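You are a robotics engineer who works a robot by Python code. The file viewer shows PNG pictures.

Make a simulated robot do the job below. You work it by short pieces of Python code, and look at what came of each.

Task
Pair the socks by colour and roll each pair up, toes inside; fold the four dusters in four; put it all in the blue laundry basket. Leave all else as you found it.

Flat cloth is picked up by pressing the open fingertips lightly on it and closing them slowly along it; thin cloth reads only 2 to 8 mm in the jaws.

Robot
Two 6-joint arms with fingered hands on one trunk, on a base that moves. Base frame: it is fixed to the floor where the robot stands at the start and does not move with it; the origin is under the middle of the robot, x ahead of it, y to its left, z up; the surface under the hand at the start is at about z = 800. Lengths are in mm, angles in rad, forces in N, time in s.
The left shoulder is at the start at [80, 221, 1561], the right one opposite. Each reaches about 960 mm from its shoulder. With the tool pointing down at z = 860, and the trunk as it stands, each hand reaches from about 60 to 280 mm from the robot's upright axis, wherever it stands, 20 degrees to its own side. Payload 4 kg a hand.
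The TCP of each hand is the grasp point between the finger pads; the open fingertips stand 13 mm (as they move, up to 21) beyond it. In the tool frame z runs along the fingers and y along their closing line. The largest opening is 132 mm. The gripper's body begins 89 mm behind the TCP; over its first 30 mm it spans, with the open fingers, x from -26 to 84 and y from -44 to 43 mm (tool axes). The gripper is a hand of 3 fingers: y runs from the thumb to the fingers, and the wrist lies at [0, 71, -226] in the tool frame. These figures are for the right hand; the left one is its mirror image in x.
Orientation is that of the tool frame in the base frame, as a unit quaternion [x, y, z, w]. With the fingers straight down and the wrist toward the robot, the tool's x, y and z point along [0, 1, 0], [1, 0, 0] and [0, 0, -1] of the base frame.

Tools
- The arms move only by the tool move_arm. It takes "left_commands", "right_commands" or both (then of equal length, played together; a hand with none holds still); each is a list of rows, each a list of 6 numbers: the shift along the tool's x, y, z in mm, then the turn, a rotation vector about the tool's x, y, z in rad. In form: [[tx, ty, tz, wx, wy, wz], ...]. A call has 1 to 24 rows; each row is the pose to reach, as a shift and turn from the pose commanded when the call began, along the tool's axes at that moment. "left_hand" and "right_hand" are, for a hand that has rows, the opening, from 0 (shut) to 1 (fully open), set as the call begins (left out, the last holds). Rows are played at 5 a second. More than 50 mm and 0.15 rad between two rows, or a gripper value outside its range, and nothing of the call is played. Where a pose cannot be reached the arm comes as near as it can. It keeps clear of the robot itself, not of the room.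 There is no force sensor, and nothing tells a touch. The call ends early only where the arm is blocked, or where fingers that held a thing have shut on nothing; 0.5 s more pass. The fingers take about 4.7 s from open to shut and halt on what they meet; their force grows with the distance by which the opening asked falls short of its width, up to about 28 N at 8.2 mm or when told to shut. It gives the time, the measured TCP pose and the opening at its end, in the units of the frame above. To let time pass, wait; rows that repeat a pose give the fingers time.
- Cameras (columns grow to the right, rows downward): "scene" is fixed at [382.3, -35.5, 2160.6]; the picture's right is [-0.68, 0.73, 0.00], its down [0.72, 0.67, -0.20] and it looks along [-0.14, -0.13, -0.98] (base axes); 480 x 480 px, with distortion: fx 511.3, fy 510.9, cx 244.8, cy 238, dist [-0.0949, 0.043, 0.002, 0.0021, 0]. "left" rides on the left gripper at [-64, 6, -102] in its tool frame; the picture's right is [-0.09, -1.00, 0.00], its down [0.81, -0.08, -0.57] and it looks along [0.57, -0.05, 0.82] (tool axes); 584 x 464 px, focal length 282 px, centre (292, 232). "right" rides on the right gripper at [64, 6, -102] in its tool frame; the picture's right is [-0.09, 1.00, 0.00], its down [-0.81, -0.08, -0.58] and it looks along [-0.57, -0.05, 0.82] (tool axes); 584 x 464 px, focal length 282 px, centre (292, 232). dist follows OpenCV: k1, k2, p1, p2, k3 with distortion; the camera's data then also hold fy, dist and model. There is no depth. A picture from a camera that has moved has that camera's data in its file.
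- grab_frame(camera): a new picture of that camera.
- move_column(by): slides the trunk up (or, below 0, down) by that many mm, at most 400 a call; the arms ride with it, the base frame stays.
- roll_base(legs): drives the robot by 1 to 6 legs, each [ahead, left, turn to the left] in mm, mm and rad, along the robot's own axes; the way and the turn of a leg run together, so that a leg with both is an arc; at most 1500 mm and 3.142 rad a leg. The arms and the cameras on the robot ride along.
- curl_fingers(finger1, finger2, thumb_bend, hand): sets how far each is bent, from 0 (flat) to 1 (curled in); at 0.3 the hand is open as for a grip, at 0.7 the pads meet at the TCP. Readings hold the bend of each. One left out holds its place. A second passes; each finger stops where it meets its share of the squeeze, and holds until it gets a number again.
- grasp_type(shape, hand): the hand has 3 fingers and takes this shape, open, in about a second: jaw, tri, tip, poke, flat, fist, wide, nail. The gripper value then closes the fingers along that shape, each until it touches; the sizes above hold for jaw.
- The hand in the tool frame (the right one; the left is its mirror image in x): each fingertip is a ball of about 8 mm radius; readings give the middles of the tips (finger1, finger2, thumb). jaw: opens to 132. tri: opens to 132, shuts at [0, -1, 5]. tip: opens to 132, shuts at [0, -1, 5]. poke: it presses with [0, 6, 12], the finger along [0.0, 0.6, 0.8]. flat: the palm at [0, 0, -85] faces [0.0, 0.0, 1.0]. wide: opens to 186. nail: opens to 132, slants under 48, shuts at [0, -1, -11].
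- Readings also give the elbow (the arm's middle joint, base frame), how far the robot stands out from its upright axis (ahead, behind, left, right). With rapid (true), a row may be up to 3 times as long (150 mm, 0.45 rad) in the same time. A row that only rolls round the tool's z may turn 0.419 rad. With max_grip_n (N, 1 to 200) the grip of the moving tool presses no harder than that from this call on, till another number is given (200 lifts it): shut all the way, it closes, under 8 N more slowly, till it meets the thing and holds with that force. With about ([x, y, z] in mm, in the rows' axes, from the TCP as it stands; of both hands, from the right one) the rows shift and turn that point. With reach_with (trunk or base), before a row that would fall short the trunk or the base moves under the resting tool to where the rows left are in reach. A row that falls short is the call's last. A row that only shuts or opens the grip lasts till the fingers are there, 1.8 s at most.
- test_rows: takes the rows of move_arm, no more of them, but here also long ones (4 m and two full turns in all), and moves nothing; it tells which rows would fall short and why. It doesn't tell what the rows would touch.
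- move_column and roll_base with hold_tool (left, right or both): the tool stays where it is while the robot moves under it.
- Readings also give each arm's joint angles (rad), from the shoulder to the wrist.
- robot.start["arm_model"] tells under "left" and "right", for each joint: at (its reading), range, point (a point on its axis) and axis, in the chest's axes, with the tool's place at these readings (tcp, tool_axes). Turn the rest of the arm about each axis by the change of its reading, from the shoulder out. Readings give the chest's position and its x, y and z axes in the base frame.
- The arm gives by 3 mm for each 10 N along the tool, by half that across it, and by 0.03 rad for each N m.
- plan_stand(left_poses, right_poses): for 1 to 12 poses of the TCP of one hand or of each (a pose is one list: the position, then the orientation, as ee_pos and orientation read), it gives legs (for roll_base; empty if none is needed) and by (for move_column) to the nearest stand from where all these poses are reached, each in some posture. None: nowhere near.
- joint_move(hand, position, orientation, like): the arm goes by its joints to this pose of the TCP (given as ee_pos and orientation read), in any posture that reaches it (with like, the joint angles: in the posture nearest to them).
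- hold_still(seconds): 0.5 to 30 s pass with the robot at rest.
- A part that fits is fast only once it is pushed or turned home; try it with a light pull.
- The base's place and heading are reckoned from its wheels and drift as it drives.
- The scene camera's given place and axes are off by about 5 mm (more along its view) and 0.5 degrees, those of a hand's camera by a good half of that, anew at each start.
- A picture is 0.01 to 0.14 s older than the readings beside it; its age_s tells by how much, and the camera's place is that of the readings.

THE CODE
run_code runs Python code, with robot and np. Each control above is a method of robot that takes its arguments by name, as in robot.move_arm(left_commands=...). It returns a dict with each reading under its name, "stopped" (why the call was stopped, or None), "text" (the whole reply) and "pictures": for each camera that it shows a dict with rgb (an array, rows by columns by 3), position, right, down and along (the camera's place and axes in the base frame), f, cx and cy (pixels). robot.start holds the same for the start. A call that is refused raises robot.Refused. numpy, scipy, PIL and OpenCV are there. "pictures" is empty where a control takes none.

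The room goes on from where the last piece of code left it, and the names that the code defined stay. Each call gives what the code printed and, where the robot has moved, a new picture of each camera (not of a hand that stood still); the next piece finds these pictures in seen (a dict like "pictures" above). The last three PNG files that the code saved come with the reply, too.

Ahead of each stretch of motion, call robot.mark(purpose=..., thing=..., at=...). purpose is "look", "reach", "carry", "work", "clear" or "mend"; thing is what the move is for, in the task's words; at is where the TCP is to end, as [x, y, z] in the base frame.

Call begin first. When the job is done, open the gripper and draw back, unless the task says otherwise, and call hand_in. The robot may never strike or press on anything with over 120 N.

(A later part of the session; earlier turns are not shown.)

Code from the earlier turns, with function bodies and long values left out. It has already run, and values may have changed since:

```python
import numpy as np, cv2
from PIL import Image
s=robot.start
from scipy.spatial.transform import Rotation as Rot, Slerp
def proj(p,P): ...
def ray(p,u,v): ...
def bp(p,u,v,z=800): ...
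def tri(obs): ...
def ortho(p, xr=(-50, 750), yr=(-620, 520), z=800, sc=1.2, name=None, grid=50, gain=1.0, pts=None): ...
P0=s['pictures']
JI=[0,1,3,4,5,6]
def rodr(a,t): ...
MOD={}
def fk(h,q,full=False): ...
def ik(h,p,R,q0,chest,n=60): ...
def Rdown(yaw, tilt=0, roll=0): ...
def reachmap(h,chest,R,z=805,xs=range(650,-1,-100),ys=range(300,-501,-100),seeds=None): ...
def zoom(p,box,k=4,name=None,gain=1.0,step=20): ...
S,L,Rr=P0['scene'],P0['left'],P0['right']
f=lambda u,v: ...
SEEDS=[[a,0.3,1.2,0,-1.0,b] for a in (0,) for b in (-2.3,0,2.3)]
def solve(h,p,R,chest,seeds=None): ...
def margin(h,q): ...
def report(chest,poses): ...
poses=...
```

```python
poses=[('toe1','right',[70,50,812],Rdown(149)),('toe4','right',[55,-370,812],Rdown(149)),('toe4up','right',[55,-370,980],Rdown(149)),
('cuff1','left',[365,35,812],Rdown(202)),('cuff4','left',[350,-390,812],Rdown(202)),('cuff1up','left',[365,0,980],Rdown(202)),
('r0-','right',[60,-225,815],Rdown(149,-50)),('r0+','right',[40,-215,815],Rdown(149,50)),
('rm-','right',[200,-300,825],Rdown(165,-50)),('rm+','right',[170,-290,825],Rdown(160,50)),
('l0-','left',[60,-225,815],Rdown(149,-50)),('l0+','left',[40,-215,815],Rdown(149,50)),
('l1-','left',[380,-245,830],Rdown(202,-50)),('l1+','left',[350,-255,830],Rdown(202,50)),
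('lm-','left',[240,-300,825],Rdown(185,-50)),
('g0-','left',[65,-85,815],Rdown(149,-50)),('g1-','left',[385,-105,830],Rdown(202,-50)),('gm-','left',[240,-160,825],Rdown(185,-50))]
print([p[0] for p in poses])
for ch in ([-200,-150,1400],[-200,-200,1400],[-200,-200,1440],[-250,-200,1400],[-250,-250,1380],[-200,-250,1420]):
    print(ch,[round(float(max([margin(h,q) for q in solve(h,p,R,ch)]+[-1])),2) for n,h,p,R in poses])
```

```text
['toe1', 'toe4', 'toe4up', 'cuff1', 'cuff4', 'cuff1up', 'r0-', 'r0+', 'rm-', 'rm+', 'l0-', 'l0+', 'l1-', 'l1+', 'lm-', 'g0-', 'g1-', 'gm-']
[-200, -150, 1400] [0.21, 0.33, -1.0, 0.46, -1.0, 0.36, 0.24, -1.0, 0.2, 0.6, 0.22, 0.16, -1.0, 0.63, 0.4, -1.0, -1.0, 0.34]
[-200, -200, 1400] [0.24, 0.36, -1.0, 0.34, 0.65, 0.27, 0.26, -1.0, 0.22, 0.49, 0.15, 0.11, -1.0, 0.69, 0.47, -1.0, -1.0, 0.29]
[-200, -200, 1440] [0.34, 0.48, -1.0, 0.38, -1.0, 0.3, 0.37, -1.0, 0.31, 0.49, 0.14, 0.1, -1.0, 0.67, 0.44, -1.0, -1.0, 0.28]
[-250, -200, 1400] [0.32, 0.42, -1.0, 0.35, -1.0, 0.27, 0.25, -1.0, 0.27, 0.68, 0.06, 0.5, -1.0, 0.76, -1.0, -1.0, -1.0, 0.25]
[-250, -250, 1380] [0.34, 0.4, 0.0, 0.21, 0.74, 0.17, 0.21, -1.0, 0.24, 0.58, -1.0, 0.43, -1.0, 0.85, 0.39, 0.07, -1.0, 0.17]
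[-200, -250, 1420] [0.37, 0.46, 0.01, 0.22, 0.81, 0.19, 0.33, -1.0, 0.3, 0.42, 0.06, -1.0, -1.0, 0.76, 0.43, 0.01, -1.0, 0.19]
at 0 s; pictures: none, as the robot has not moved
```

```python
ST={'r':s}; CMD={}
def upd(r):
    ST['r']=r; return r
def meas(h):
    r=ST['r']; return np.array(r[h+'_ee_pos'],float),Rot.from_quat(r[h+'_orientation']).as_matrix()
def qnow(h): return np.array(ST['r'][h+'_joint angles'])[JI]
def chest(): return np.array(ST['r']['chest position'],float)
def chestR(): return Rot.from_matrix(np.array(ST['r']['chest axes']).T).as_matrix()
def ikw(h,p,R,q0,dch=(0,0,0)):
    C=chestR(); return ik(h,C.T@(np.asarray(p,float)-chest()-np.array(dch)),C.T@R,q0,np.zeros(3))
def fkw(h,q):
    p,R=fk(h,q);C=chestR(); return C@p+chest(),C@R
def ypr(R):
    # inverse of Rdown
    A=Rdown(0).T@R; e=Rot.from_matrix(A).as_euler('ZXY',degrees=True); return np.round([-e[0],e[1],e[2]],1)
def show(hs=('left','right')):
    r=ST['r']
    print('t',r['t'],'stopped',r['stopped'],'chest',r['chest position'])
    for h in hs:
        p,R=meas(h); print(h,np.round(p,1),ypr(R),'cmd',np.round(CMD[h][0],1) if h in CMD else None,'gap',r[h+'_finger_gap'],'q',np.round(qnow(h),2).tolist(),'tips',r[h+'_fingertips'])
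def sync(hs=('left','right')):
    for h in hs: CMD[h]=meas(h)
def rows_of(h,path):
    p0,R0=CMD[h]; return [np.r_[R0.T@(np.asarray(p)-p0),Rot.from_matrix(R0.T@R).as_rotvec()].tolist() for p,R in path]
def steps(h,path):
    pp=[CMD[h]]+list(path)
    return max(np.linalg.norm(np.array(a[0])-b[0]) for a,b in zip(pp,pp[1:])),max(Rot.from_matrix(a[1].T@b[1]).magnitude() for a,b in zip(pp,pp[1:]))
def dense(way,smooth=0.0,N=40):
    P=[];Q=[]
    for (p0,R0),(p1,R1) in zip(way,way[1:]):
        rv=Rot.from_matrix(R0.T@R1).as_rotvec();L=max(np.linalg.norm(np.array(p1)-p0),np.linalg.norm(rv)*320)
        n=max(1,int(L/2))
        for t in np.arange(n)/n: P.append(np.array(p0)*(1-t)+np.array(p1)*t);Q.append(R0@Rot.from_rotvec(rv*t).as_matrix())
    P.append(np.array(way[-1][0],float));Q.append(way[-1][1]);P=np.array(P)
    k=int(smooth/2)
    if k>0 and len(P)>4:
        k=min(k,len(P)-2)
        E=np.r_[2*P[0]-P[k:0:-1],P,2*P[-1]-P[-2:-k-2:-1]];w=np.hanning(2*k+3)[1:-1];w/=w.sum()
        P=np.stack([np.convolve(E[:,i],w,'valid') for i in range(3)],1)
    return P,Q
def arclen(P,Q,v,w):
    d=np.linalg.norm(np.diff(P,axis=0),axis=1)/v;a=np.array([Rot.from_matrix(A.T@B).magnitude() for A,B in zip(Q,Q[1:])])/w
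    return np.r_[0,np.cumsum(np.maximum(np.maximum(d,a),1e-6))]
def resample(P,Q,S_,n,ease=True):
    wts=np.ones(n)
    if ease and n>=4: wts[0]=0.6;wts[-1]=0.45
    ts=np.cumsum(wts)/wts.sum()*S_[-1];sl=Slerp(S_,Rot.from_matrix(np.array(Q)));ts=np.clip(ts,0,S_[-1])
    return [(np.array([np.interp(t,S_,P[:,i]) for i in range(3)]),sl(t).as_matrix()) for t in ts]
def plan(ways,v=40,w=0.135,smooth=30,n=None):
    D={}
    for h,way in ways.items():
        P,Q=dense([CMD[h]]+[(np.array(p,float),R) for p,R in way],smooth);D[h]=(P,Q,arclen(P,Q,v,w))
    m=max(d[2][-1] for d in D.values()); n=n or max(1,int(np.ceil(m+(0.95 if m>3 else 0))))
    return {h:resample(*D[h],n) for h in D}
def jway(h,p,R,seed=None,via=None,k=12):
    q0=qnow(h);q0,_=ikw(h,*CMD[h],q0)
    q1,e=ikw(h,p,R,seed if seed is not None else q0)
    if e>1: print('IK fail',h,e)
    return [fkw(h,q0+(q1-q0)*t) for t in np.arange(1,k)/k]+[(np.array(p,float),R)]
def check(paths,verbose=True):
    ok=True
    for h,path in paths.items():
        q=qnow(h);mm=9;worst=0;dq=0;ext=[]
        for i,(p,R) in enumerate(path):
            q1,e=ikw(h,p,R,q);dq=max(dq,np.abs(q1-q).max());q=q1;mm=min(mm,margin(h,q))
            if e>worst: worst=e;wi=i
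            pts=fk(h,q,True)[2]@chestR().T+chest();ext.append(pts[4])
        ext=np.array(ext)
        if worst>2: ok=False
        if verbose or worst>2: print(h,'n',len(path),'err %.1f@%d'%(worst,wi),'margin %.2f'%mm,'dq %.2f'%dq,'step %.0f %.3f'%steps(h,path),'zmin %.0f'%min(p[2] for p,R in path),'wrist xmax %.0f ymax %.0f zmin %.0f'%(ext[:,0].max(),ext[:,1].max(),ext[:,2].min()),'qend',np.round(q,2).tolist())
    return ok
def play(paths,grip=None,force=False,**kw):
    if not check(paths,False) and not force: raise RuntimeError('path not reachable')
    n=len(next(iter(paths.values())));nc=-(-n//24);cut=[round(i*n/nc) for i in range(nc+1)]
    for a,b in zip(cut,cut[1:]):
        args=dict(kw)
        for h,path in paths.items():
            args[h+'_commands']=rows_of(h,path[a:b])
            if grip and h in grip and a==0: args[h+'_hand']=float(grip[h])
        r=upd(robot.move_arm(**args))
        for h,path in paths.items(): CMD[h]=(np.array(path[b-1][0],float),path[b-1][1])
        if r['stopped']:
            print('STOPPED',r['stopped'],r['text'][:600]); sync(paths.keys()); break
    return r
def go(ways,grip=None,v=40,w=0.135,smooth=30,n=None,**kw): return play(plan(ways,v,w,smooth,n),grip,**kw)
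def cam(c):
    r=robot.grab_frame(camera=c); return r['pictures'][c]
robot.mark(purpose='reach',thing='green sock',at=[363,-265,992])
r=upd(robot.roll_base(legs=[[-200,-200,0]])); sync(); show(); print(r['text'])
```

```text
t 2.5 stopped None chest [-196.8, -215.0, 1560.8]
left [ 362.1 -281.1  993.1] [-0.4  0.1  0.2] cmd [ 362.1 -281.1  993.1] gap 132.0 q [-0.48, 0.78, 0.59, 0.33, -2.0, 0.52] tips [[-11.8, 73.7, 4.7], [11.5, 74.9, 4.5], [-0.5, -75.2, 4.2]]
right [ 148.8 -739.9  911.6] [-0.3  0.   0.2] cmd [ 148.8 -739.9  911.6] gap 132.0 q [0.73, 0.22, 1.28, -0.49, -2.0, -0.82] tips [[12.4, 73.2, 5.2], [-11.6, 73.6, 4.7], [0.1, -74.6, 4.1]]
t: 2.5
left_ee_pos: [362.1, -281.1, 993.1]
left_orientation: [0.71, 0.705, 0.001, -0.002]
left_finger_gap: 132.0
left_shape: jaw
left_bend: [0.3, 0.3, 0.3]
left_fingertips: [[-11.8, 73.7, 4.7], [11.5, 74.9, 4.5], [-0.5, -75.2, 4.2]]
left_joint angles: [-0.478, 0.785, 0.0, 0.592, 0.33, -1.997, 0.518]
left_elbow: [141.0, -126.0, 1323.0]
right_ee_pos: [148.8, -739.9, 911.6]
right_orientation: [0.709, 0.705, 0.001, -0.001]
right_finger_gap: 132.0
right_shape: jaw
right_bend: [0.3, 0.3, 0.3]
right_fingertips: [[12.4, 73.2, 5.2], [-11.6, 73.6, 4.7], [0.1, -74.6, 4.1]]
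right_joint angles: [0.73, 0.216, 0.0, 1.279, -0.49, -2.004, -0.82]
right_elbow: [-33.0, -511.0, 1203.0]
trunk travel left (down, up): [-813.0, 27.0]
robot x, y, heading: [-198.3, -210.4, -0.007]
stands out: [700.0, 290.0, 310.0, 580.0]
chest position: [-196.8, -215.0, 1560.8]
chest axes: [[1.0, -0.0056, -0.0014], [0.0056, 1.0, 0.0027], [0.0014, -0.0027, 1.0]]
at 3 s; pictures: scene, right, left
```

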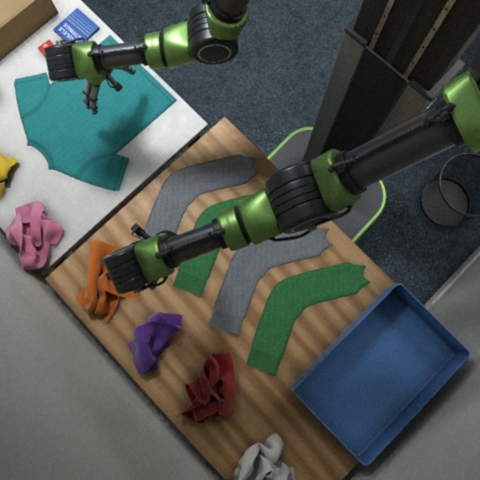

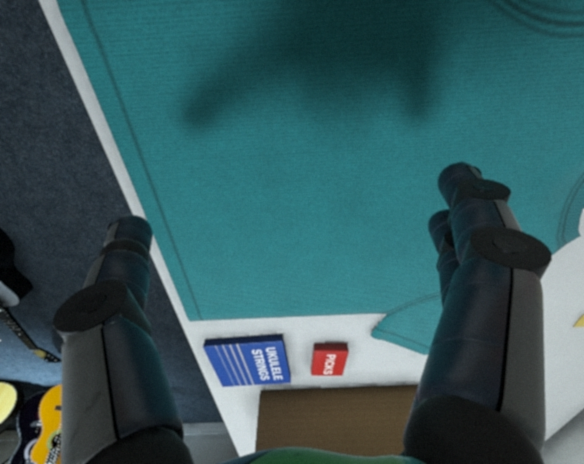

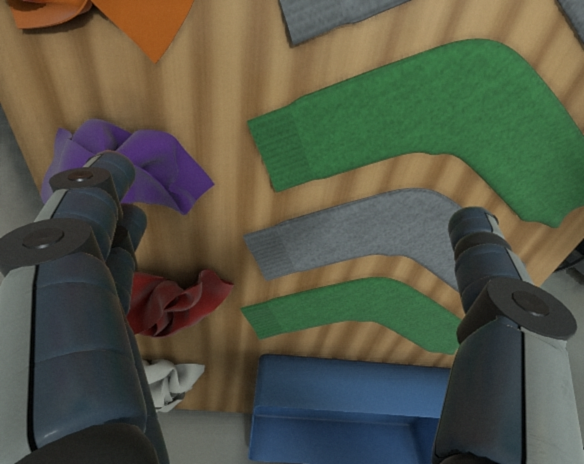

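```python
S1,L1=seen['scene'],seen['left']
a=ortho(L1,xr=(-30,700),yr=(-520,220),z=804,sc=1.2);b=ortho(S1,xr=(-30,700),yr=(-520,220),z=804,sc=1.2,gain=1.2)
Image.fromarray(np.hstack([a,b])).save('a.png')
print('two left views',tri([(L,470,56),(L1,244,236)]),tri([(L,472,144),(L1,268,281)]),tri([(L,411,198),(L1,241,308)]),tri([(L,416,250),(L1,259,339)]))
```

```text
two left views (array([ 409.72093058, -127.65049154,  802.70593609]), [array([0., 0.]), array([-0., -0.])]) (array([375.87745963, -54.36504131, 807.79171332]), [array([-0.1, -0.1]), array([0. , 0.1])]) (array([415.71382107,  13.39368787, 803.54487317]), [array([-0.4, -0.6]), array([0.3, 0.4])]) (array([386.05553318,  84.98244225, 808.47520427]), [array([-0.2, -0.4]), array([0.1, 0.3])])
at 3 s; pictures: a.png
```

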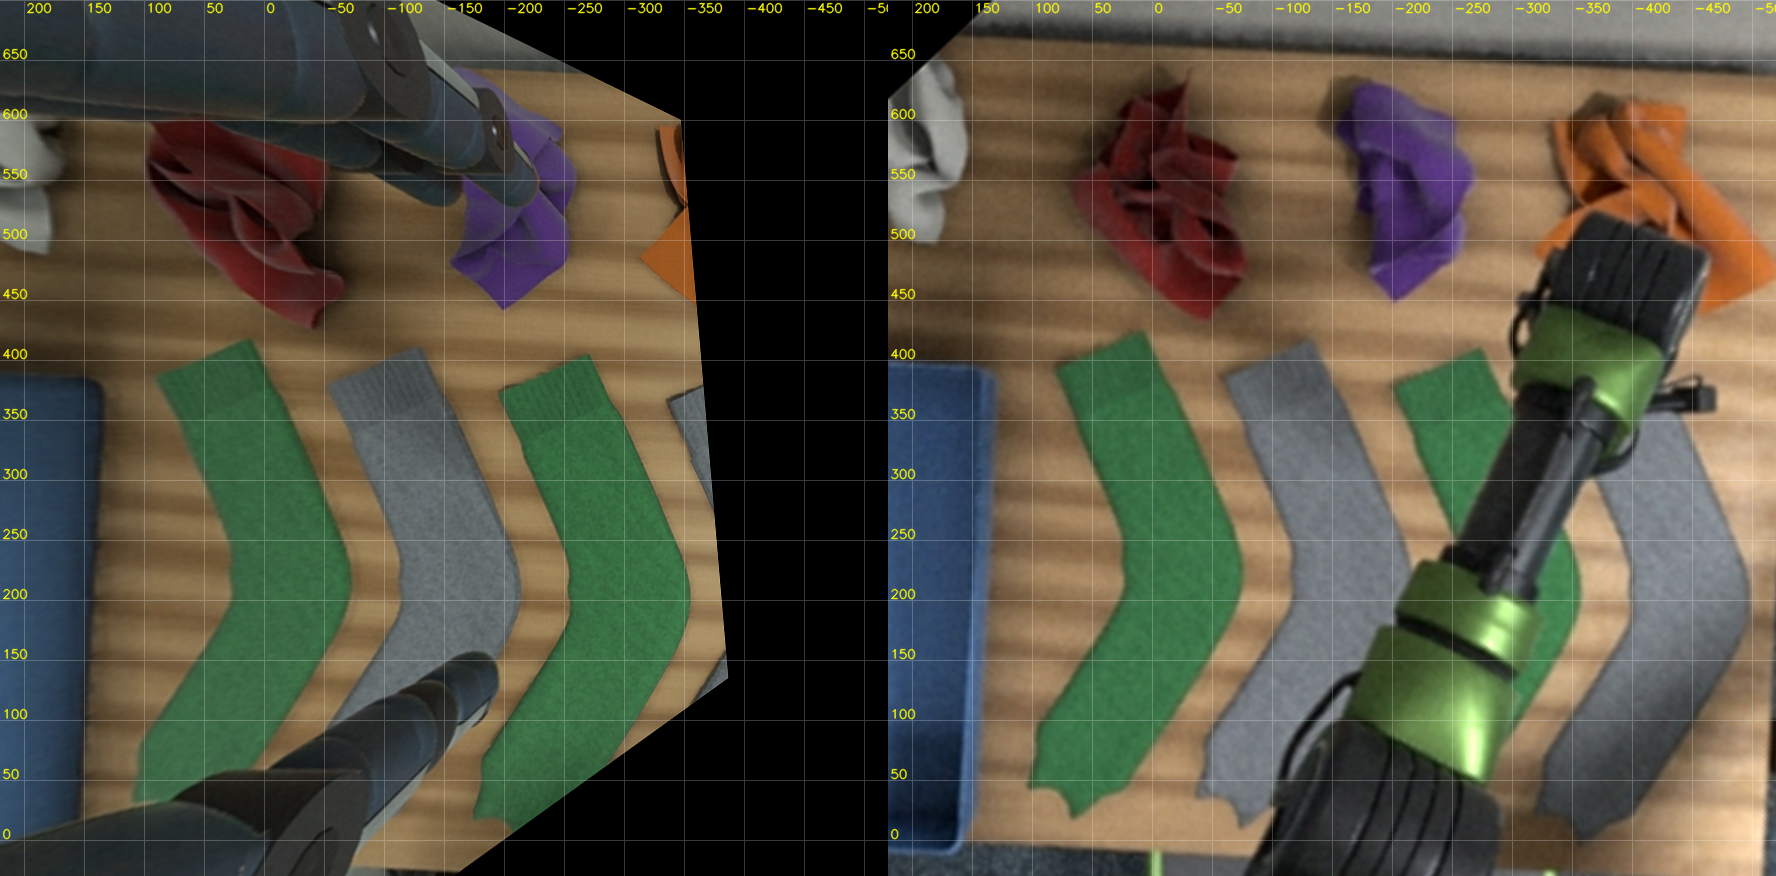

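```python
SOFF=np.array([-7.,4,0])
def sc(p=None):
    p=dict(p or cam('scene')); p['position']=np.array(p['position'])+SOFF; return p
wl=jway('left',[360,34,1020],Rdown(202),seed=[0,0.2,1.4,-0.3,-1.1,-2.5])
wr=jway('right',[62,50,1020],Rdown(149),seed=[-1,0.2,1.4,-0.7,-1.4,-1.6])
for w_ in (wl,wr): print([ (np.round(p).tolist(),ypr(R).tolist()) for p,R in w_[::2]])
pa=plan({'left':wl,'right':wr},v=48,w=0.145,smooth=0); check(pa)
for h in pa: print(robot.test_rows(**{h+'_commands':rows_of(h,pa[h][::2])})['text'])
```

```text
[([389.0, -282.0, 984.0], [-9.5, -7.4, -8.4]), ([425.0, -271.0, 984.0], [-29.8, -25.2, -16.4]), ([432.0, -241.0, 992.0], [-59.0, -39.5, -9.1]), ([418.0, -189.0, 997.0], [-96.8, -39.8, 9.0]), ([394.0, -114.0, 998.0], [-126.9, -25.7, 16.9]), ([371.0, -19.0, 1007.0], [-148.2, -7.6, 9.0])]
[([206.0, -695.0, 920.0], [12.1, -0.5, 0.2]), ([295.0, -575.0, 936.0], [37.1, -1.3, 0.2]), ([337.0, -426.0, 953.0], [62.0, -1.7, 0.1]), ([325.0, -266.0, 971.0], [87.0, -1.6, -0.0]), ([256.0, -116.0, 990.0], [111.8, -1.3, -0.1]), ([137.0, 6.0, 1010.0], [136.6, -0.5, -0.1])]
left n 23 err 0.1@1 margin 0.05 dq 0.15 step 29 0.143 zmin 982 wrist xmax 435 ymax 7 zmin 1209 qend [0.0, 0.1, 1.74, -0.26, -1.19, -2.74]
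right n 23 err 0.0@1 margin 0.01 dq 0.10 step 44 0.131 zmin 914 wrist xmax 367 ymax 86 zmin 1140 qend [-1.34, 0.43, 1.28, -0.7, -1.88, -1.42]
every row is in reach
left fingertips at the last pose, as now bent (base frame): [[286.0, 20.0, 1015.0], [295.0, -2.0, 1015.0], [429.0, 65.0, 1016.0]]
right hand would fall short: row 6, 7, 8, 9, 10, 11, 12 (row 6: the arm would meet the other arm; short by 86.0 mm and 0.244 rad; another posture of the arm reaches the last pose; with reach_with the robot looks for a place from which the rows are in reach)
right fingertips at the last pose, as now bent (base frame): [[-7.0, 80.0, 1014.0], [5.0, 101.0, 1014.0], [127.0, 14.0, 1015.0]]
at 3 s; pictures: scene
```

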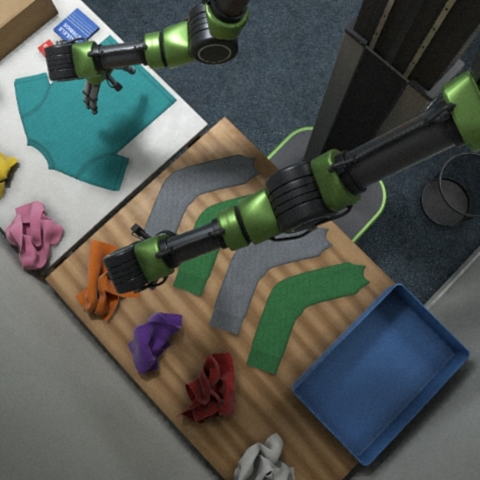

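```python
def test(pa,k=1):
    n=len(next(iter(pa.values())));k=max(k,-(-n//24));idx=list(range(n-1,-1,-k))[::-1]
    print(robot.test_rows(**{h+'_commands':rows_of(h,[pa[h][i] for i in idx]) for h in pa})['text'])
def segd(a,b,c,d):
    t=np.linspace(0,1,15)[:,None];A=a+(b-a)*t;B=c+(d-c)*t;return np.linalg.norm(A[:,None]-B[None],axis=2).min()
def armdist(ql,qr):
    A=[]
    for h,q in (('left',ql),('right',qr)):
        p,R,pts,_=fk(h,q,True);A.append([pts[1],pts[2],pts[4],pts[5],p-90*R[:,2]])
    return min(segd(a,b,c,d) for a,b in zip(A[0],A[0][1:]) for c,d in zip(A[1],A[1][1:]))
for ch in ([-197,-215,1410],[-197,-280,1410]):
  for n,pl,pr in [('1',[62,50,815],[362,34,815]),('1up',[62,0,950],[362,-16,950]),('3',[50,-232,815],[350,-248,815]),('3up',[50,-270,950],[350,-290,950]),('4',[45,-372,815],[345,-388,815]),('4up',[45,-372,950],[345,-388,950]),('2',[57,-90,815],[357,-106,815])]:
    a=solve('left',pl,Rdown(149),ch);b=solve('right',pr,Rdown(165),ch)
    print(ch,n,[np.round(q,1).tolist() for q in a[:1]],[np.round(q,1).tolist() for q in b[:1]],armdist(a[0],b[0]).round() if a and b else None)
pa=plan({'left':[([200,-60,1010],Rdown(75)),([62,50,1030],Rdown(149))],'right':[([300,-480,960],Rdown(70)),([362,-200,1020],Rdown(125)),([362,30,1030],Rdown(165))]},v=48,w=0.145,smooth=150); check(pa); test(pa)
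```

```text
[-197, -215, 1410] 1 [[0.6, -0.6, 2.2, 0.6, -1.3, 1.9]] [] None
[-197, -215, 1410] 1up [] [[-0.8, 0.7, 1.1, -0.6, -1.4, -2.1]] None
[-197, -215, 1410] 3 [[-1.1, -0.4, 2.1, -0.4, -1.1, -2.5]] [[-0.5, 0.2, 1.5, -0.5, -1.1, -2.3]] 138.0
[-197, -215, 1410] 3up [[-1.1, -0.2, 2.3, -0.4, -1.5, -2.6]] [[-0.4, 0.2, 1.8, -0.4, -1.5, -2.6]] 98.0
[-197, -215, 1410] 4 [[-1.3, -0.1, 1.8, -0.5, -1.2, -2.3]] [[-0.2, 0.1, 1.6, -0.3, -1.1, -2.7]] 70.0
[-197, -215, 1410] 4up [[-1.3, 0.0, 2.1, -0.4, -1.5, -2.5]] [[-0.2, 0.1, 1.9, -0.3, -1.4, -2.8]] 43.0
[-197, -215, 1410] 2 [] [[-0.7, 0.4, 1.1, -0.6, -1.2, -2.0]] None
[-197, -280, 1410] 1 [[0.9, -0.5, 2.1, 0.7, -1.5, 1.7]] [] None
[-197, -280, 1410] 1up [[0.7, -0.6, 2.6, 0.6, -1.7, 2.1]] [[-0.9, 0.8, 0.8, -0.6, -1.4, -1.9]] 211.0
[-197, -280, 1410] 3 [[-0.9, -0.6, 2.1, -0.3, -0.9, -2.7]] [[-0.6, 0.3, 1.3, -0.5, -1.2, -2.2]] 164.0
[-197, -280, 1410] 3up [[-1.0, -0.4, 2.5, -0.3, -1.4, -2.7]] [[-0.5, 0.3, 1.7, -0.5, -1.5, -2.5]] 128.0
[-197, -280, 1410] 4 [[-1.2, -0.2, 1.9, -0.5, -1.2, -2.4]] [[-0.3, 0.1, 1.6, -0.4, -1.1, -2.5]] 104.0
[-197, -280, 1410] 4up [[-1.2, -0.1, 2.2, -0.4, -1.5, -2.6]] [[-0.3, 0.2, 1.9, -0.4, -1.5, -2.6]] 78.0
[-197, -280, 1410] 2 [[0.0, -0.7, 2.2, 0.4, -0.9, 2.4]] [[-0.8, 0.6, 0.8, -0.7, -1.1, -1.9]] 210.0
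left n 21 err 41.8@3 margin 0.00 dq 0.23 step 27 0.130 zmin 994 wrist xmax 423 ymax 86 zmin 1220 qend [0.58, -0.66, 2.38, 0.63, -1.41, 2.02]
right n 21 err 0.2@19 margin 0.01 dq 0.19 step 47 0.144 zmin 915 wrist xmax 323 ymax 48 zmin 1141 qend [-0.86, 0.83, 0.62, -0.67, -1.19, -1.85]
left hand would fall short: row 1, 2, 3, 4, 5, 6, 7, 8, 9, 10, 11, 12, 13, 14, 15, 16, 17, 18, 19, 20, 21 (row 1: joint 5 at its end (1 is at the shoulder); short by 10.0 mm and 0.035 rad; no clear posture reaches the last pose from here; it does with the base 100.0 mm ahead and 0.0 to the left; it does with the tool turned by [0.14, 0.227, 0.0] rad about the base axes; with reach_with the robot looks for a place from which the rows are in reach)
right hand would fall short: row 12, 13, 14, 15, 16, 17, 18, 19, 20, 21 (row 12: the arm would meet the other arm; short by 19.0 mm and 0.07 rad; the last pose is in reach with the trunk moved by -450.0 mm; with reach_with the robot looks for a place from which the rows are in reach)
left fingertips at the last pose, as now bent (base frame): [[4.0, 101.0, 1025.0], [-8.0, 80.0, 1025.0], [126.0, 14.0, 1026.0]]
right fingertips at the last pose, as now bent (base frame): [[288.0, 40.0, 1024.0], [294.0, 63.0, 1024.0], [435.0, 13.0, 1025.0]]
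at 3 s; pictures: scene
```

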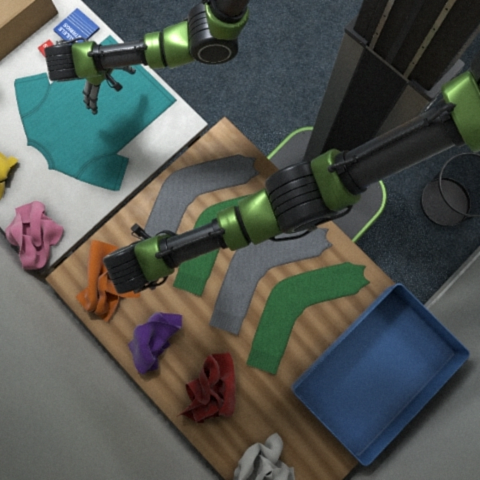

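```python
for cz in (1370,1395):
  ch=[-197,-215,cz]
  for yw in (85,100,115,125):
    print(cz,yw,[(n,[ (round(margin('left',q),2),round(q[5],1)) for q in solve('left',p,Rdown(yw),ch)[:1]]) for n,p in [('1',[66,48,815]),('1up',[66,20,930]),('mid',[60,-100,950]),('3up',[55,-300,930]),('3',[55,-234,815])]].__repr__().replace('np.float64',''))
  print([(n,[ (round(margin('right',q),2),np.round(q,1).tolist()) for q in solve('right',p,Rdown(165),ch)[:1]]) for n,p in [('1',[362,34,812]),('3up',[350,-320,930])]])
```

```text
1370 85 [('1', []), ('1up', []), ('mid', []), ('3up', [((0.28), (2.6))]), ('3', [((0.43), (2.2))])]
1370 100 [('1', [((0.05), (1.4))]), ('1up', []), ('mid', []), ('3up', [((0.21), (2.8))]), ('3', [((0.41), (2.5))])]
1370 115 [('1', [((0.22), (1.6))]), ('1up', []), ('mid', []), ('3up', []), ('3', [((0.14), (2.9))])]
1370 125 [('1', [((0.3), (1.7))]), ('1up', []), ('mid', []), ('3up', []), ('3', [])]
[('1', [(np.float64(0.28), [-0.9, 0.9, 0.3, -0.7, -1.0, -1.7])]), ('3up', [(np.float64(0.35), [-0.3, 0.2, 1.9, -0.4, -1.5, -2.7])])]
1395 85 [('1', []), ('1up', []), ('mid', [((0.04), (2.0))]), ('3up', [((0.33), (2.5))]), ('3', [((0.5), (2.2))])]
1395 100 [('1', [((0.11), (1.3))]), ('1up', []), ('mid', [((0.0), (2.2))]), ('3up', [((0.23), (2.8))]), ('3', [((0.48), (2.5))])]
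1395 115 [('1', [((0.28), (1.5))]), ('1up', [((0.05), (1.8))]), ('mid', []), ('3up', []), ('3', [((0.15), (2.9))])]
1395 125 [('1', [((0.37), (1.6))]), ('1up', [((0.03), (2.0))]), ('mid', []), ('3up', []), ('3', [])]
[('1', []), ('3up', [(np.float64(0.37), [-0.3, 0.2, 1.9, -0.4, -1.4, -2.6])])]
at 3 s; pictures: none, as the robot has not moved
```

```python
for n,pl,pr in [('1',[66,48,812],[365,34,812]),('3',[55,-234,815],[352,-248,815])]:
    ch=[-197,-215,1400];a=solve('left',pl,Rdown(113),ch);b=solve('right',pr,Rdown(-115),ch)
    print(ch,n,[np.round(q,1).tolist() for q in a[:1]],[np.round(q,1).tolist() for q in b[:1]],armdist(a[0],b[0]).round() if a and b else None)
wl=jway('left',[66,48,1035],Rdown(113),seed=[0.6,-0.5,2.1,0.6,-1.5,1.6])
wr=jway('right',[365,34,1035],Rdown(-115),seed=[-0.7,0.8,0.6,0.4,-1.1,2.4])
for w_ in (wl,wr): print([ (np.round(p).tolist(),ypr(R).tolist()) for p,R in w_[::2]])
pa=plan({'left':wl,'right':wr},v=48,w=0.145,smooth=0); check(pa); test(pa)
```

```text
[-197, -215, 1400] 1 [[0.6, -0.5, 2.1, 0.7, -1.7, 1.5]] [[-0.7, 0.8, 0.6, 0.4, -0.7, 2.5]] 279.0
[-197, -215, 1400] 3 [[-0.9, -0.4, 2.1, 0.2, -1.0, 2.8]] [[-0.3, 0.2, 1.5, 0.5, -1.2, 2.2]] 180.0
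[([371.0, -231.0, 972.0], [9.2, -1.4, 0.6]), ([361.0, -133.0, 942.0], [28.5, -3.5, 0.7]), ([319.0, -48.0, 930.0], [47.8, -4.6, 0.4]), ([253.0, 15.0, 935.0], [66.9, -4.6, -0.2]), ([176.0, 50.0, 961.0], [85.7, -3.4, -0.5]), ([100.0, 55.0, 1005.0], [104.0, -1.3, -0.3])]
[([222.0, -739.0, 915.0], [-4.1, -7.4, -9.3]), ([358.0, -693.0, 939.0], [-14.1, -26.3, -18.9]), ([457.0, -592.0, 970.0], [-35.1, -42.8, -11.2]), ([504.0, -449.0, 992.0], [-68.9, -43.6, 10.9]), ([494.0, -270.0, 1003.0], [-93.3, -27.5, 20.2]), ([423.0, -69.0, 1019.0], [-108.0, -7.7, 10.4])]
left n 23 err 0.3@0 margin 0.03 dq 0.09 step 29 0.090 zmin 930 wrist xmax 435 ymax 117 zmin 1160 qend [0.59, -0.52, 2.33, 0.72, -1.87, 1.59]
right n 23 err 0.0@4 margin 0.04 dq 0.19 step 47 0.141 zmin 913 wrist xmax 427 ymax -30 zmin 1141 qend [-0.73, 0.69, 0.89, 0.32, -0.95, 2.63]
left hand would fall short: row 22, 23 (row 22: the arm would meet the robot's body; short by 16.0 mm and 0.052 rad; no clear posture reaches the last pose from here; it does with the base 0.0 mm ahead and 100.0 to the left; it does with the tool turned by [0.105, 0.244, 0.0] rad about the base axes; with reach_with the robot looks for a place from which the rows are in reach)
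left fingertips at the last pose, as now bent (base frame): [[48.0, 123.0, 1029.0], [26.0, 114.0, 1029.0], [95.0, -18.0, 1031.0]]
right fingertips at the last pose, as now bent (base frame): [[345.0, -36.0, 1029.0], [323.0, -26.0, 1029.0], [397.0, 104.0, 1030.0]]
at 3 s; pictures: scene
```

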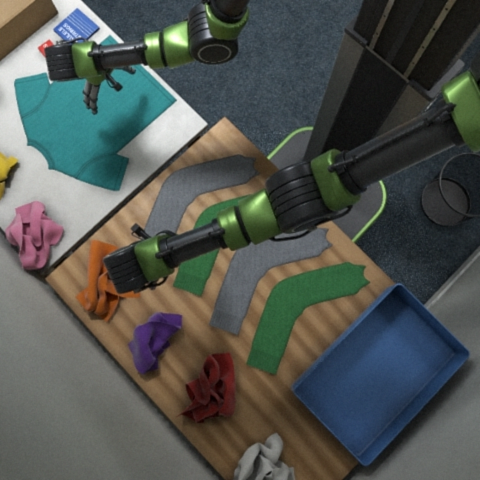

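```python
def tpose(h,p,R,seed):
    pa_=plan({h:jway(h,p,R,seed=seed)},v=150,w=0.3,smooth=0)
    t=robot.test_rows(**{h+'_commands':rows_of(h,pa_[h])})['text'].split('\n')[0]; return t[:130]
for p,yw in [([66,48,972],113),([85,36,972],113),([85,36,1030],113),([85,36,972],105),([95,30,1030],110),([130,-100,1090],100),([74,-246,975],113),([100,-290,1080],100)]:
    print(p,yw,np.round(solve('left',p,Rdown(yw),chest())[:1],2),tpose('left',p,Rdown(yw),[0.,-0.4,2.1,0.6,-1.5,1.9]))
```

```text
[66, 48, 972] 113 [[ 0.59 -0.52  2.15  0.69 -1.73  1.46]] left hand would fall short: row 8 (row 8: the arm would meet the robot's body; short by 28.0 mm and 0.105 rad; no clear posture re
[85, 36, 972] 113 [[ 0.49 -0.49  2.13  0.7  -1.68  1.55]] left hand would fall short: row 8 (row 8: the arm would meet the robot's body; short by 19.0 mm and 0.087 rad; no clear posture re
[85, 36, 1030] 113 [[ 0.48 -0.48  2.29  0.72 -1.81  1.66]] left hand would fall short: row 8 (row 8: the arm would meet the robot's body; short by 19.0 mm and 0.07 rad; no clear posture rea
[85, 36, 972] 105 [[ 0.48 -0.46  2.11  0.69 -1.77  1.46]] left hand would fall short: row 8 (row 8: the arm would meet the robot's body; short by 9.0 mm and 0.035 rad; no clear posture rea
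[95, 30, 1030] 110 [[ 0.44 -0.45  2.28  0.72 -1.82  1.67]] left hand would fall short: row 8 (row 8: the arm would meet the robot's body; short by 9.0 mm and 0.035 rad; no clear posture rea
[130, -100, 1090] 100 [[-0.16 -0.32  2.36  0.66 -1.74  2.12]] every row is in reach
[74, -246, 975] 113 [[-0.85 -0.35  2.04  0.24 -1.04  2.77]] every row is in reach
[100, -290, 1080] 100 [[-0.83 -0.14  2.18  0.36 -1.43  2.64]] every row is in reach
at 3 s; pictures: scene
```

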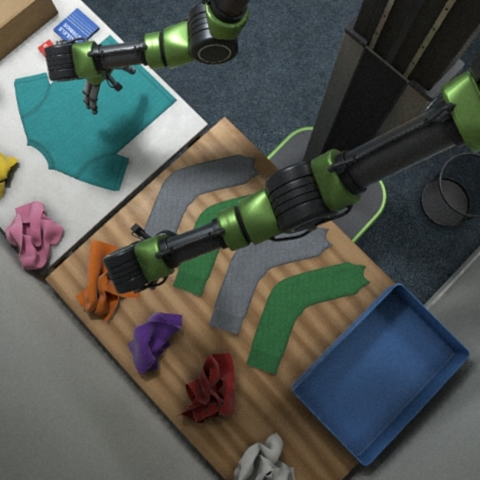

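```python
dz=1560.8-1410
for n,pl,pr in [('4',[348,-388,812],[50,-372,812]),('4up',[380,-388,930],[80,-372,930]),('2up',[370,-170,930],[75,-155,930]),('2',[360,-108,815],[62,-92,815])]:
  for yl,yr in [(113,-121),(113,-113)]:
    pl_=np.array(pl)+[0,0,dz];pr_=np.array(pr)+[0,0,dz]
    a=solve('left',pl_,Rdown(yl),chest());b=solve('right',pr_,Rdown(yr),chest())
    print(n,yl,yr,[np.round(q,2).tolist() for q in a[:1]],[np.round(q,2).tolist() for q in b[:1]],armdist(a[0],b[0]).round() if a and b else None)
    if a and b:
        pa=plan({'left':jway('left',pl_,Rdown(yl),seed=a[0]),'right':jway('right',pr_,Rdown(yr),seed=b[0])},v=100,w=0.3,smooth=0); 
        print('    ',[l[:110] for l in robot.test_rows(**{h+'_commands':rows_of(h,pa[h]) for h in pa})['text'].split('\n') if 'fingertips' not in l])
```

```text
4 113 -121 [[-0.64, 0.5, 1.0, 0.42, -0.92, 2.46]] [[-0.01, -0.68, 2.19, 0.63, -1.18, 1.98]] 243.0
     ['every row is in reach']
4 113 -113 [[-0.64, 0.5, 1.0, 0.42, -0.92, 2.46]] [[0.02, -0.65, 2.18, 0.67, -1.3, 1.84]] 242.0
     ['every row is in reach']
4up 113 -121 [[-0.61, 0.57, 1.22, 0.37, -1.2, 2.55]] [[-0.01, -0.57, 2.49, 0.58, -1.52, 2.21]] 221.0
     ['every row is in reach']
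4up 113 -113 [[-0.61, 0.57, 1.22, 0.37, -1.2, 2.55]] [[0.02, -0.54, 2.47, 0.64, -1.62, 2.09]] 221.0
     ['every row is in reach']
2up 113 -121 [[-0.24, 0.29, 1.66, 0.54, -1.5, 2.3]] [] None
2up 113 -113 [[-0.24, 0.29, 1.66, 0.54, -1.5, 2.3]] [[-0.91, -0.24, 2.27, 0.17, -1.35, 2.9]] 126.0
     ['every row is in reach']
2 113 -121 [[-0.11, 0.2, 1.45, 0.62, -1.32, 2.03]] [] None
2 113 -113 [[-0.11, 0.2, 1.45, 0.62, -1.32, 2.03]] [] None
at 3 s; pictures: scene
```

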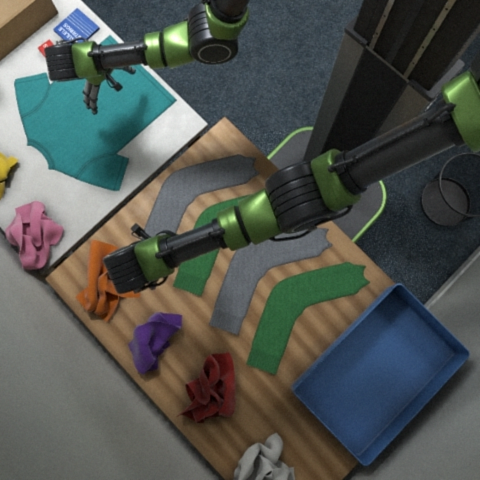

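```python
print([np.round(solve('right',np.array(p)+[0,0,dz],Rdown(-100),chest())[:1],2) for p in ([62,-92,815],[75,-155,930],[80,-372,930],[50,-372,812])])
pl_=[348,-386,1030];pr_=[52,-368,1030]
a=solve('left',pl_,Rdown(112),chest())[0];b=solve('right',pr_,Rdown(-100),chest())[0]
wl=jway('left',pl_,Rdown(112),seed=a);wr=jway('right',pr_,Rdown(-100),seed=b)
pa=plan({'left':wl,'right':wr},v=48,w=0.145,smooth=0); check(pa); test(pa)
print([np.round(p).tolist() for p,R in pa['right'][::3]],[np.round(p).tolist() for p,R in pa['left'][::3]])
t=robot.test_rows(**{h+'_commands':rows_of(h,pa[h]) for h in pa})['text']
if t.startswith('every row'):
    robot.mark(purpose='reach',thing='grey sock',at=[52,-368,880])
    play(pa,grip={'left':0.36,'right':0.36}); show()
    upd(robot.move_column(by=-150)); sync(); show()
```

```text
[array([[-1.01, -0.16,  1.86,  0.28, -1.05,  2.7 ]]), array([[-0.85, -0.22,  2.25,  0.35, -1.42,  2.66]]), array([[ 0.04, -0.49,  2.45,  0.71, -1.78,  1.92]]), array([[ 0.05, -0.61,  2.16,  0.7 , -1.48,  1.66]])]
left n 16 err 0.0@1 margin 0.07 dq 0.14 step 18 0.140 zmin 989 wrist xmax 430 ymax -285 zmin 1220 qend [-0.63, 0.48, 1.23, 0.38, -1.12, 2.53]
right n 16 err 0.0@14 margin 0.02 dq 0.18 step 41 0.137 zmin 906 wrist xmax 219 ymax -438 zmin 1138 qend [0.02, -0.6, 2.36, 0.69, -1.62, 1.8]
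every row is in reach
left fingertips at the last pose, as now bent (base frame): [[331.0, -310.0, 1026.0], [309.0, -319.0, 1026.0], [376.0, -453.0, 1027.0]]
right fingertips at the last pose, as now bent (base frame): [[51.0, -441.0, 1026.0], [28.0, -436.0, 1026.0], [65.0, -292.0, 1026.0]]
[[159.0, -730.0, 909.0], [197.0, -672.0, 908.0], [200.0, -601.0, 925.0], [169.0, -521.0, 952.0], [111.0, -436.0, 988.0], [52.0, -368.0, 1030.0]] [[368.0, -282.0, 991.0], [389.0, -286.0, 989.0], [392.0, -297.0, 994.0], [383.0, -317.0, 1002.0], [365.0, -350.0, 1014.0], [348.0, -386.0, 1030.0]]
t 7.2 stopped None chest [-196.9, -212.0, 1560.8]
left [ 347.  -383.5 1030.4] [ 1.121e+02  1.000e-01 -1.000e-01] cmd [ 348. -386. 1030.] gap 48.0 q [-0.64, 0.46, 1.26, 0.38, -1.13, 2.54] tips [[-11.8, 32.0, 5.1], [13.0, 32.4, 5.0], [-0.2, -33.3, 2.7]]
right [  52.3 -365.1 1030.5] [-1.002e+02 -0.000e+00 -1.000e-01] cmd [  52. -368. 1030.] gap 48.0 q [0.01, -0.61, 2.37, 0.69, -1.6, 1.81] tips [[12.1, 31.2, 5.2], [-11.7, 30.7, 5.0], [0.1, -32.6, 3.3]]
t 9.5 stopped None chest [-196.9, -212.0, 1411.4]
left [ 347.6 -382.9  881.8] [ 1.121e+02  1.000e-01 -1.000e-01] cmd [ 347.6 -382.9  881.8] gap 48.0 q [-0.64, 0.46, 1.26, 0.38, -1.13, 2.54] tips [[-11.8, 32.0, 5.1], [13.0, 32.4, 5.0], [-0.2, -33.3, 2.7]]
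right [  52.6 -365.6  881.6] [-100.1    0.     0. ] cmd [  52.6 -365.6  881.6] gap 48.0 q [0.01, -0.61, 2.37, 0.69, -1.61, 1.81] tips [[12.1, 31.2, 5.2], [-11.7, 30.7, 5.0], [0.1, -32.6, 3.3]]
at 10 s; pictures: scene, right, left
```

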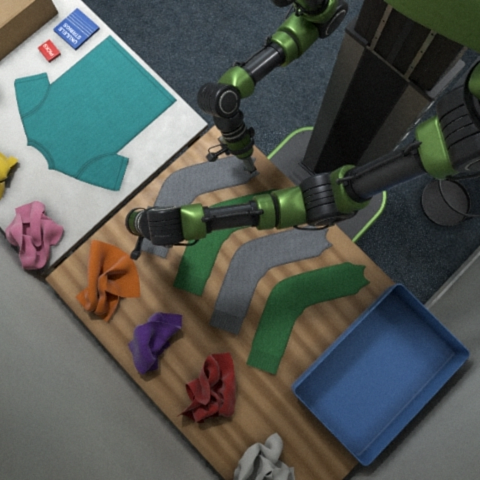

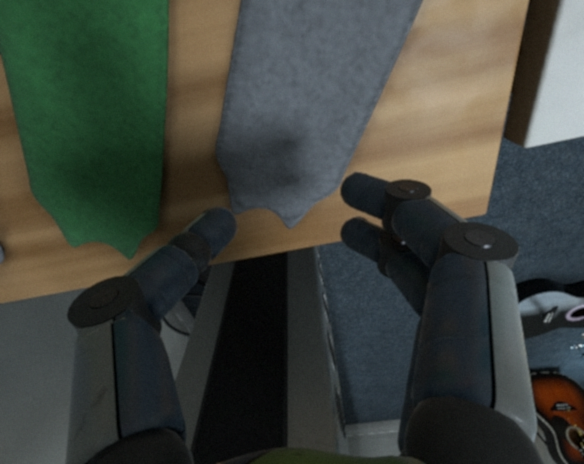

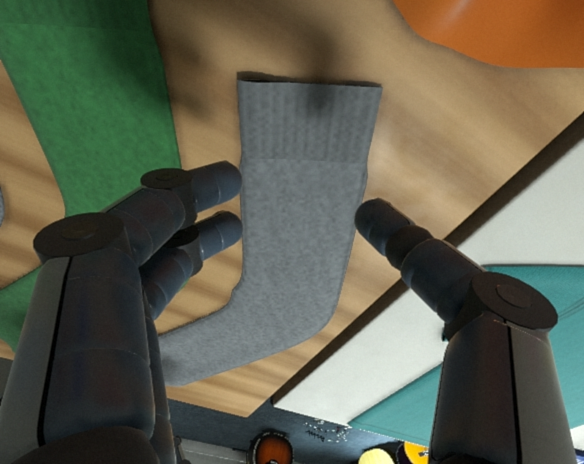

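```python
L2,R2=seen['left'],seen['right']
def tipsw(h):
    p,R=meas(h); return [p+R@np.array(t) for t in ST['r'][h+'_fingertips']]
a=ortho(L2,xr=(250,450),yr=(-480,-240),z=804,sc=2.5,grid=20,gain=1.3,pts=tipsw('left'));b=ortho(R2,xr=(-40,160),yr=(-440,-200),z=804,sc=2.5,grid=20,gain=1.3,pts=tipsw('right'))
Image.fromarray(np.hstack([a,b])).save('a.png')
print(tri([(L1,291,46),(L2,237,73)]))
```

```text
(array([ 367.19238574, -332.58303314,  769.91638189]), [array([-1.1,  2.4]), array([2.4, 3. ])])
at 10 s; pictures: a.png
```

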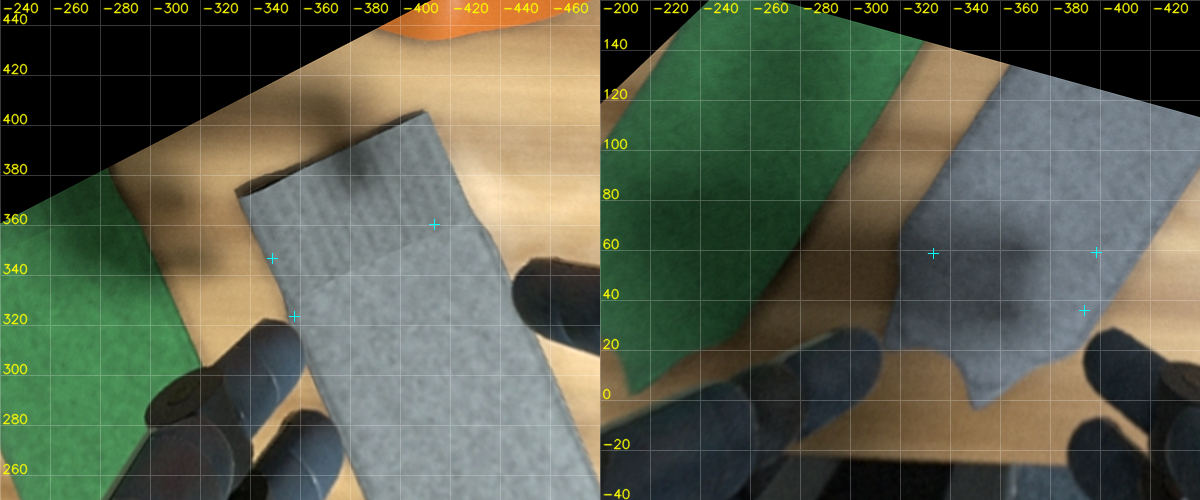

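```python
robot.mark(purpose='reach',thing='grey sock',at=[52,-364,814])
go({'left':[([353,-385,830],Rdown(112)),([353,-385,814],Rdown(112))],'right':[([52,-364,830],Rdown(-100)),([52,-364,814],Rdown(-100))]},grip={'left':0.29,'right':0.29},v=16); show(); print(ST['r']['left_bend'],ST['r']['right_bend'])
```

```text
t 11.2 stopped None chest [-198.1, -211.6, 1411.7]
left [ 352.2 -385.4  815.3] [1.121e+02 1.000e-01 0.000e+00] cmd [ 353. -385.  814.] gap 38.8 q [-0.63, 0.5, 1.01, 0.43, -0.93, 2.44] tips [[-11.9, 26.4, 5.7], [12.2, 27.3, 4.0], [-0.1, -28.4, 4.2]]
right [  51.7 -364.1  815.5] [-1.001e+02  1.000e-01  1.000e-01] cmd [  52. -364.  814.] gap 38.8 q [0.0, -0.61, 2.17, 0.69, -1.45, 1.7] tips [[11.6, 27.4, 4.9], [-12.2, 27.3, 4.6], [0.7, -28.0, 3.9]]
[0.59, 0.59, 0.58] [0.59, 0.59, 0.58]
at 11 s; pictures: scene, right, left
```

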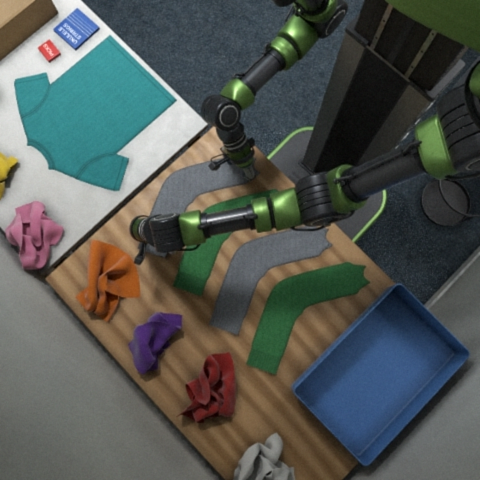

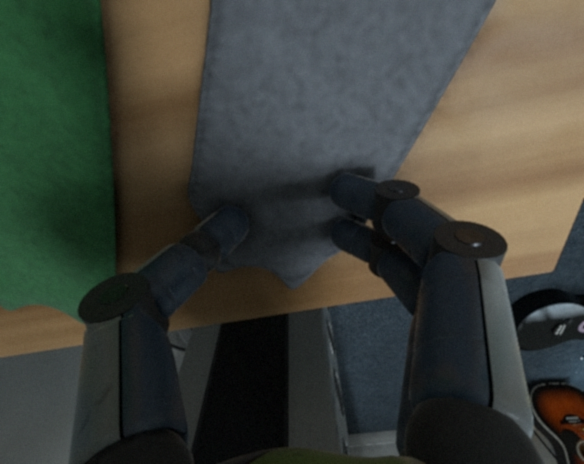

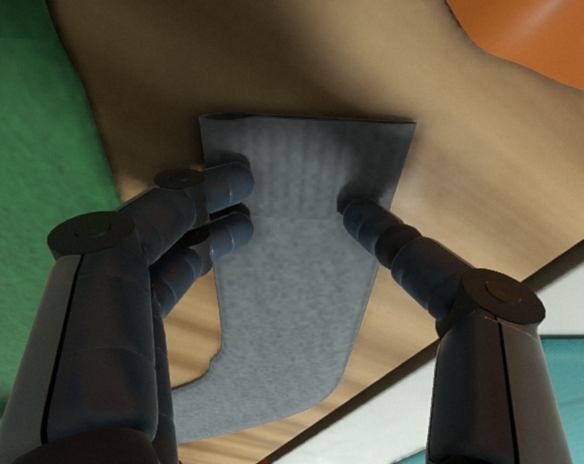

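```python
def hold(hs,n,grip=None,dz=0,**kw):
    return play({h:[(CMD[h][0]+[0,0,dz*min(1,(i+1)/2)],CMD[h][1]) for i in range(n)] for h in hs},grip,**kw)
hold(['left','right'],8,{'left':0,'right':0},dz=-1); show(); print(ST['r']['left_bend'],ST['r']['right_bend'])
```

```text
t 15.3 stopped None chest [-198.3, -211.6, 1411.4]
left [ 353.2 -385.8  815.7] [112.1   0.2   0. ] cmd [ 353. -385.  813.] gap 0.0 q [-0.63, 0.5, 1.01, 0.43, -0.93, 2.44] tips [[-12.3, 5.2, 4.4], [11.9, 5.4, 5.9], [0.4, -6.4, 4.2]]
right [  52.1 -364.1  815.6] [-100.1    0.     0.3] cmd [  52. -364.  813.] gap 0.0 q [0.0, -0.61, 2.17, 0.69, -1.45, 1.7] tips [[12.6, 7.3, 5.1], [-12.1, 3.7, 6.0], [0.0, -3.3, 3.2]]
[0.71, 0.71, 0.7] [0.71, 0.71, 0.7]
at 15 s; pictures: scene, right, left
```

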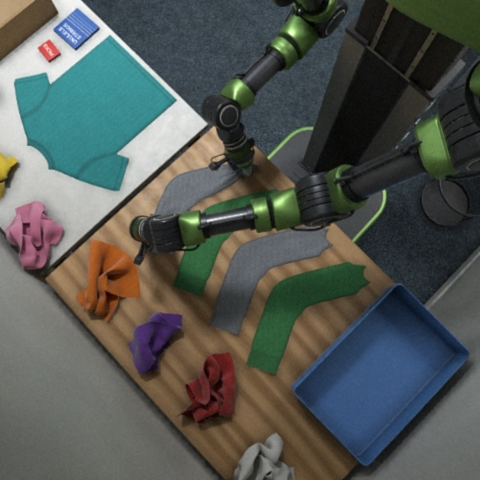

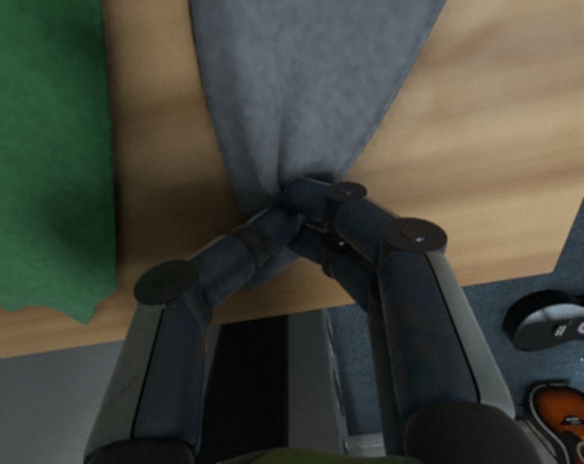

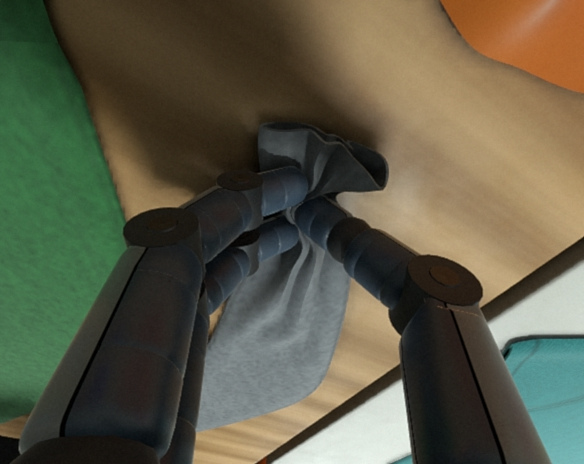

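```python
G0={h:CMD[h][0].copy() for h in CMD}; D=np.array([13,283,0.])
RL,RR=Rdown(112),Rdown(-100)
offs=[[0,-10,30],[4,-25,110],[8,40,140],[11,170,140]]
pa=plan({'left':[(G0['left']+o,RL) for o in offs],'right':[(G0['right']+o,RR) for o in offs]},v=25,smooth=50); check(pa); test(pa)
robot.mark(purpose='carry',thing='grey sock',at=(G0['right']+D).tolist())
play(pa); show()
```

```text
left n 14 err 0.1@13 margin 0.43 dq 0.08 step 23 0.000 zmin 826 wrist xmax 337 ymax -150 zmin 1052 qend [-0.33, 0.33, 1.67, 0.51, -1.51, 2.39]
right n 14 err 0.0@7 margin 0.05 dq 0.13 step 23 0.000 zmin 826 wrist xmax 51 ymax -264 zmin 1052 qend [-0.77, -0.3, 2.39, 0.39, -1.5, 2.6]
every row is in reach
left fingertips at the last pose, as now bent (base frame): [[374.0, -206.0, 947.0], [351.0, -214.0, 946.0], [367.0, -222.0, 948.0]]
right fingertips at the last pose, as now bent (base frame): [[73.0, -203.0, 946.0], [50.0, -196.0, 946.0], [63.0, -190.0, 948.0]]
t 20.7 stopped None chest [-196.6, -211.1, 1411.4]
left [ 364.4 -214.9  951.3] [ 1.121e+02 -0.000e+00  1.000e-01] cmd [ 364. -215.  953.] gap 0.0 q [-0.33, 0.32, 1.68, 0.51, -1.51, 2.39] tips [[-12.3, 5.2, 4.4], [11.9, 5.4, 5.9], [0.4, -6.4, 4.2]]
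right [  62.2 -193.6  950.9] [-1.002e+02 -0.000e+00 -1.000e-01] cmd [  63. -194.  953.] gap 0.0 q [-0.79, -0.31, 2.39, 0.38, -1.48, 2.62] tips [[12.6, 7.3, 5.1], [-12.1, 3.7, 6.0], [0.0, -3.3, 3.2]]
at 21 s; pictures: scene, right, left
```

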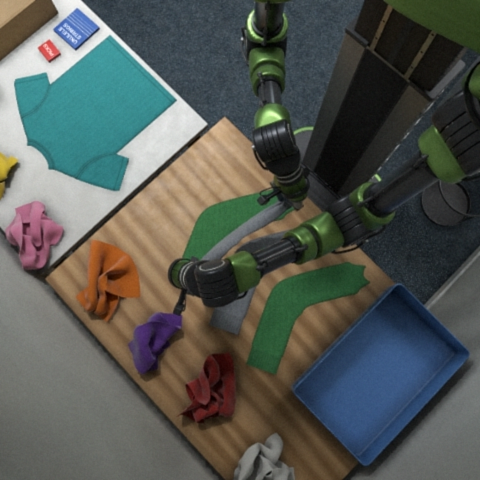

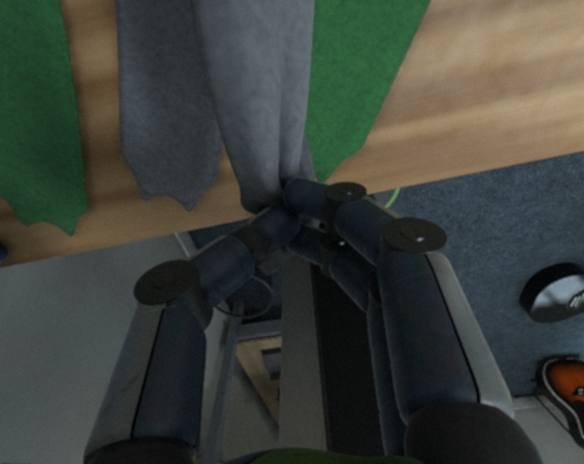

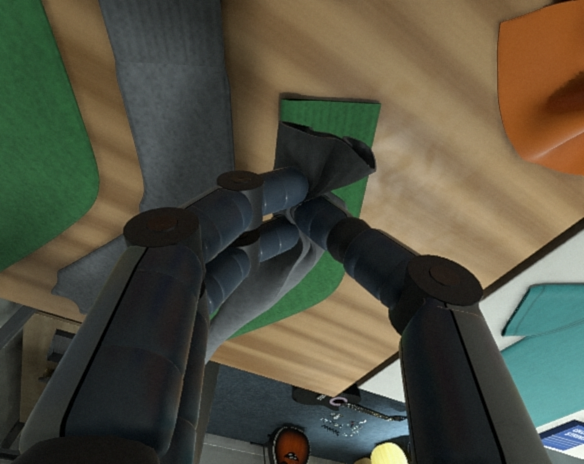

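```python
show()
S3=sc(seen['scene'])
a=zoom(S3,(160,170,320,340),5,gain=1.5)
b=ortho(S3,xr=(-30,450),yr=(-400,0),z=880,sc=1.77,gain=1.5)
Image.fromarray(np.hstack([a[:b.shape[0]],b[:a.shape[0]]])).save('a.png')
```

```text
t 20.7 stopped None chest [-196.6, -211.1, 1411.4]
left [ 364.4 -214.9  951.3] [ 1.121e+02 -0.000e+00  1.000e-01] cmd [ 364. -215.  953.] gap 0.0 q [-0.33, 0.32, 1.68, 0.51, -1.51, 2.39] tips [[-12.3, 5.2, 4.4], [11.9, 5.4, 5.9], [0.4, -6.4, 4.2]]
right [  62.2 -193.6  950.9] [-1.002e+02 -0.000e+00 -1.000e-01] cmd [  63. -194.  953.] gap 0.0 q [-0.79, -0.31, 2.39, 0.38, -1.48, 2.62] tips [[12.6, 7.3, 5.1], [-12.1, 3.7, 6.0], [0.0, -3.3, 3.2]]
at 21 s; pictures: a.png
```

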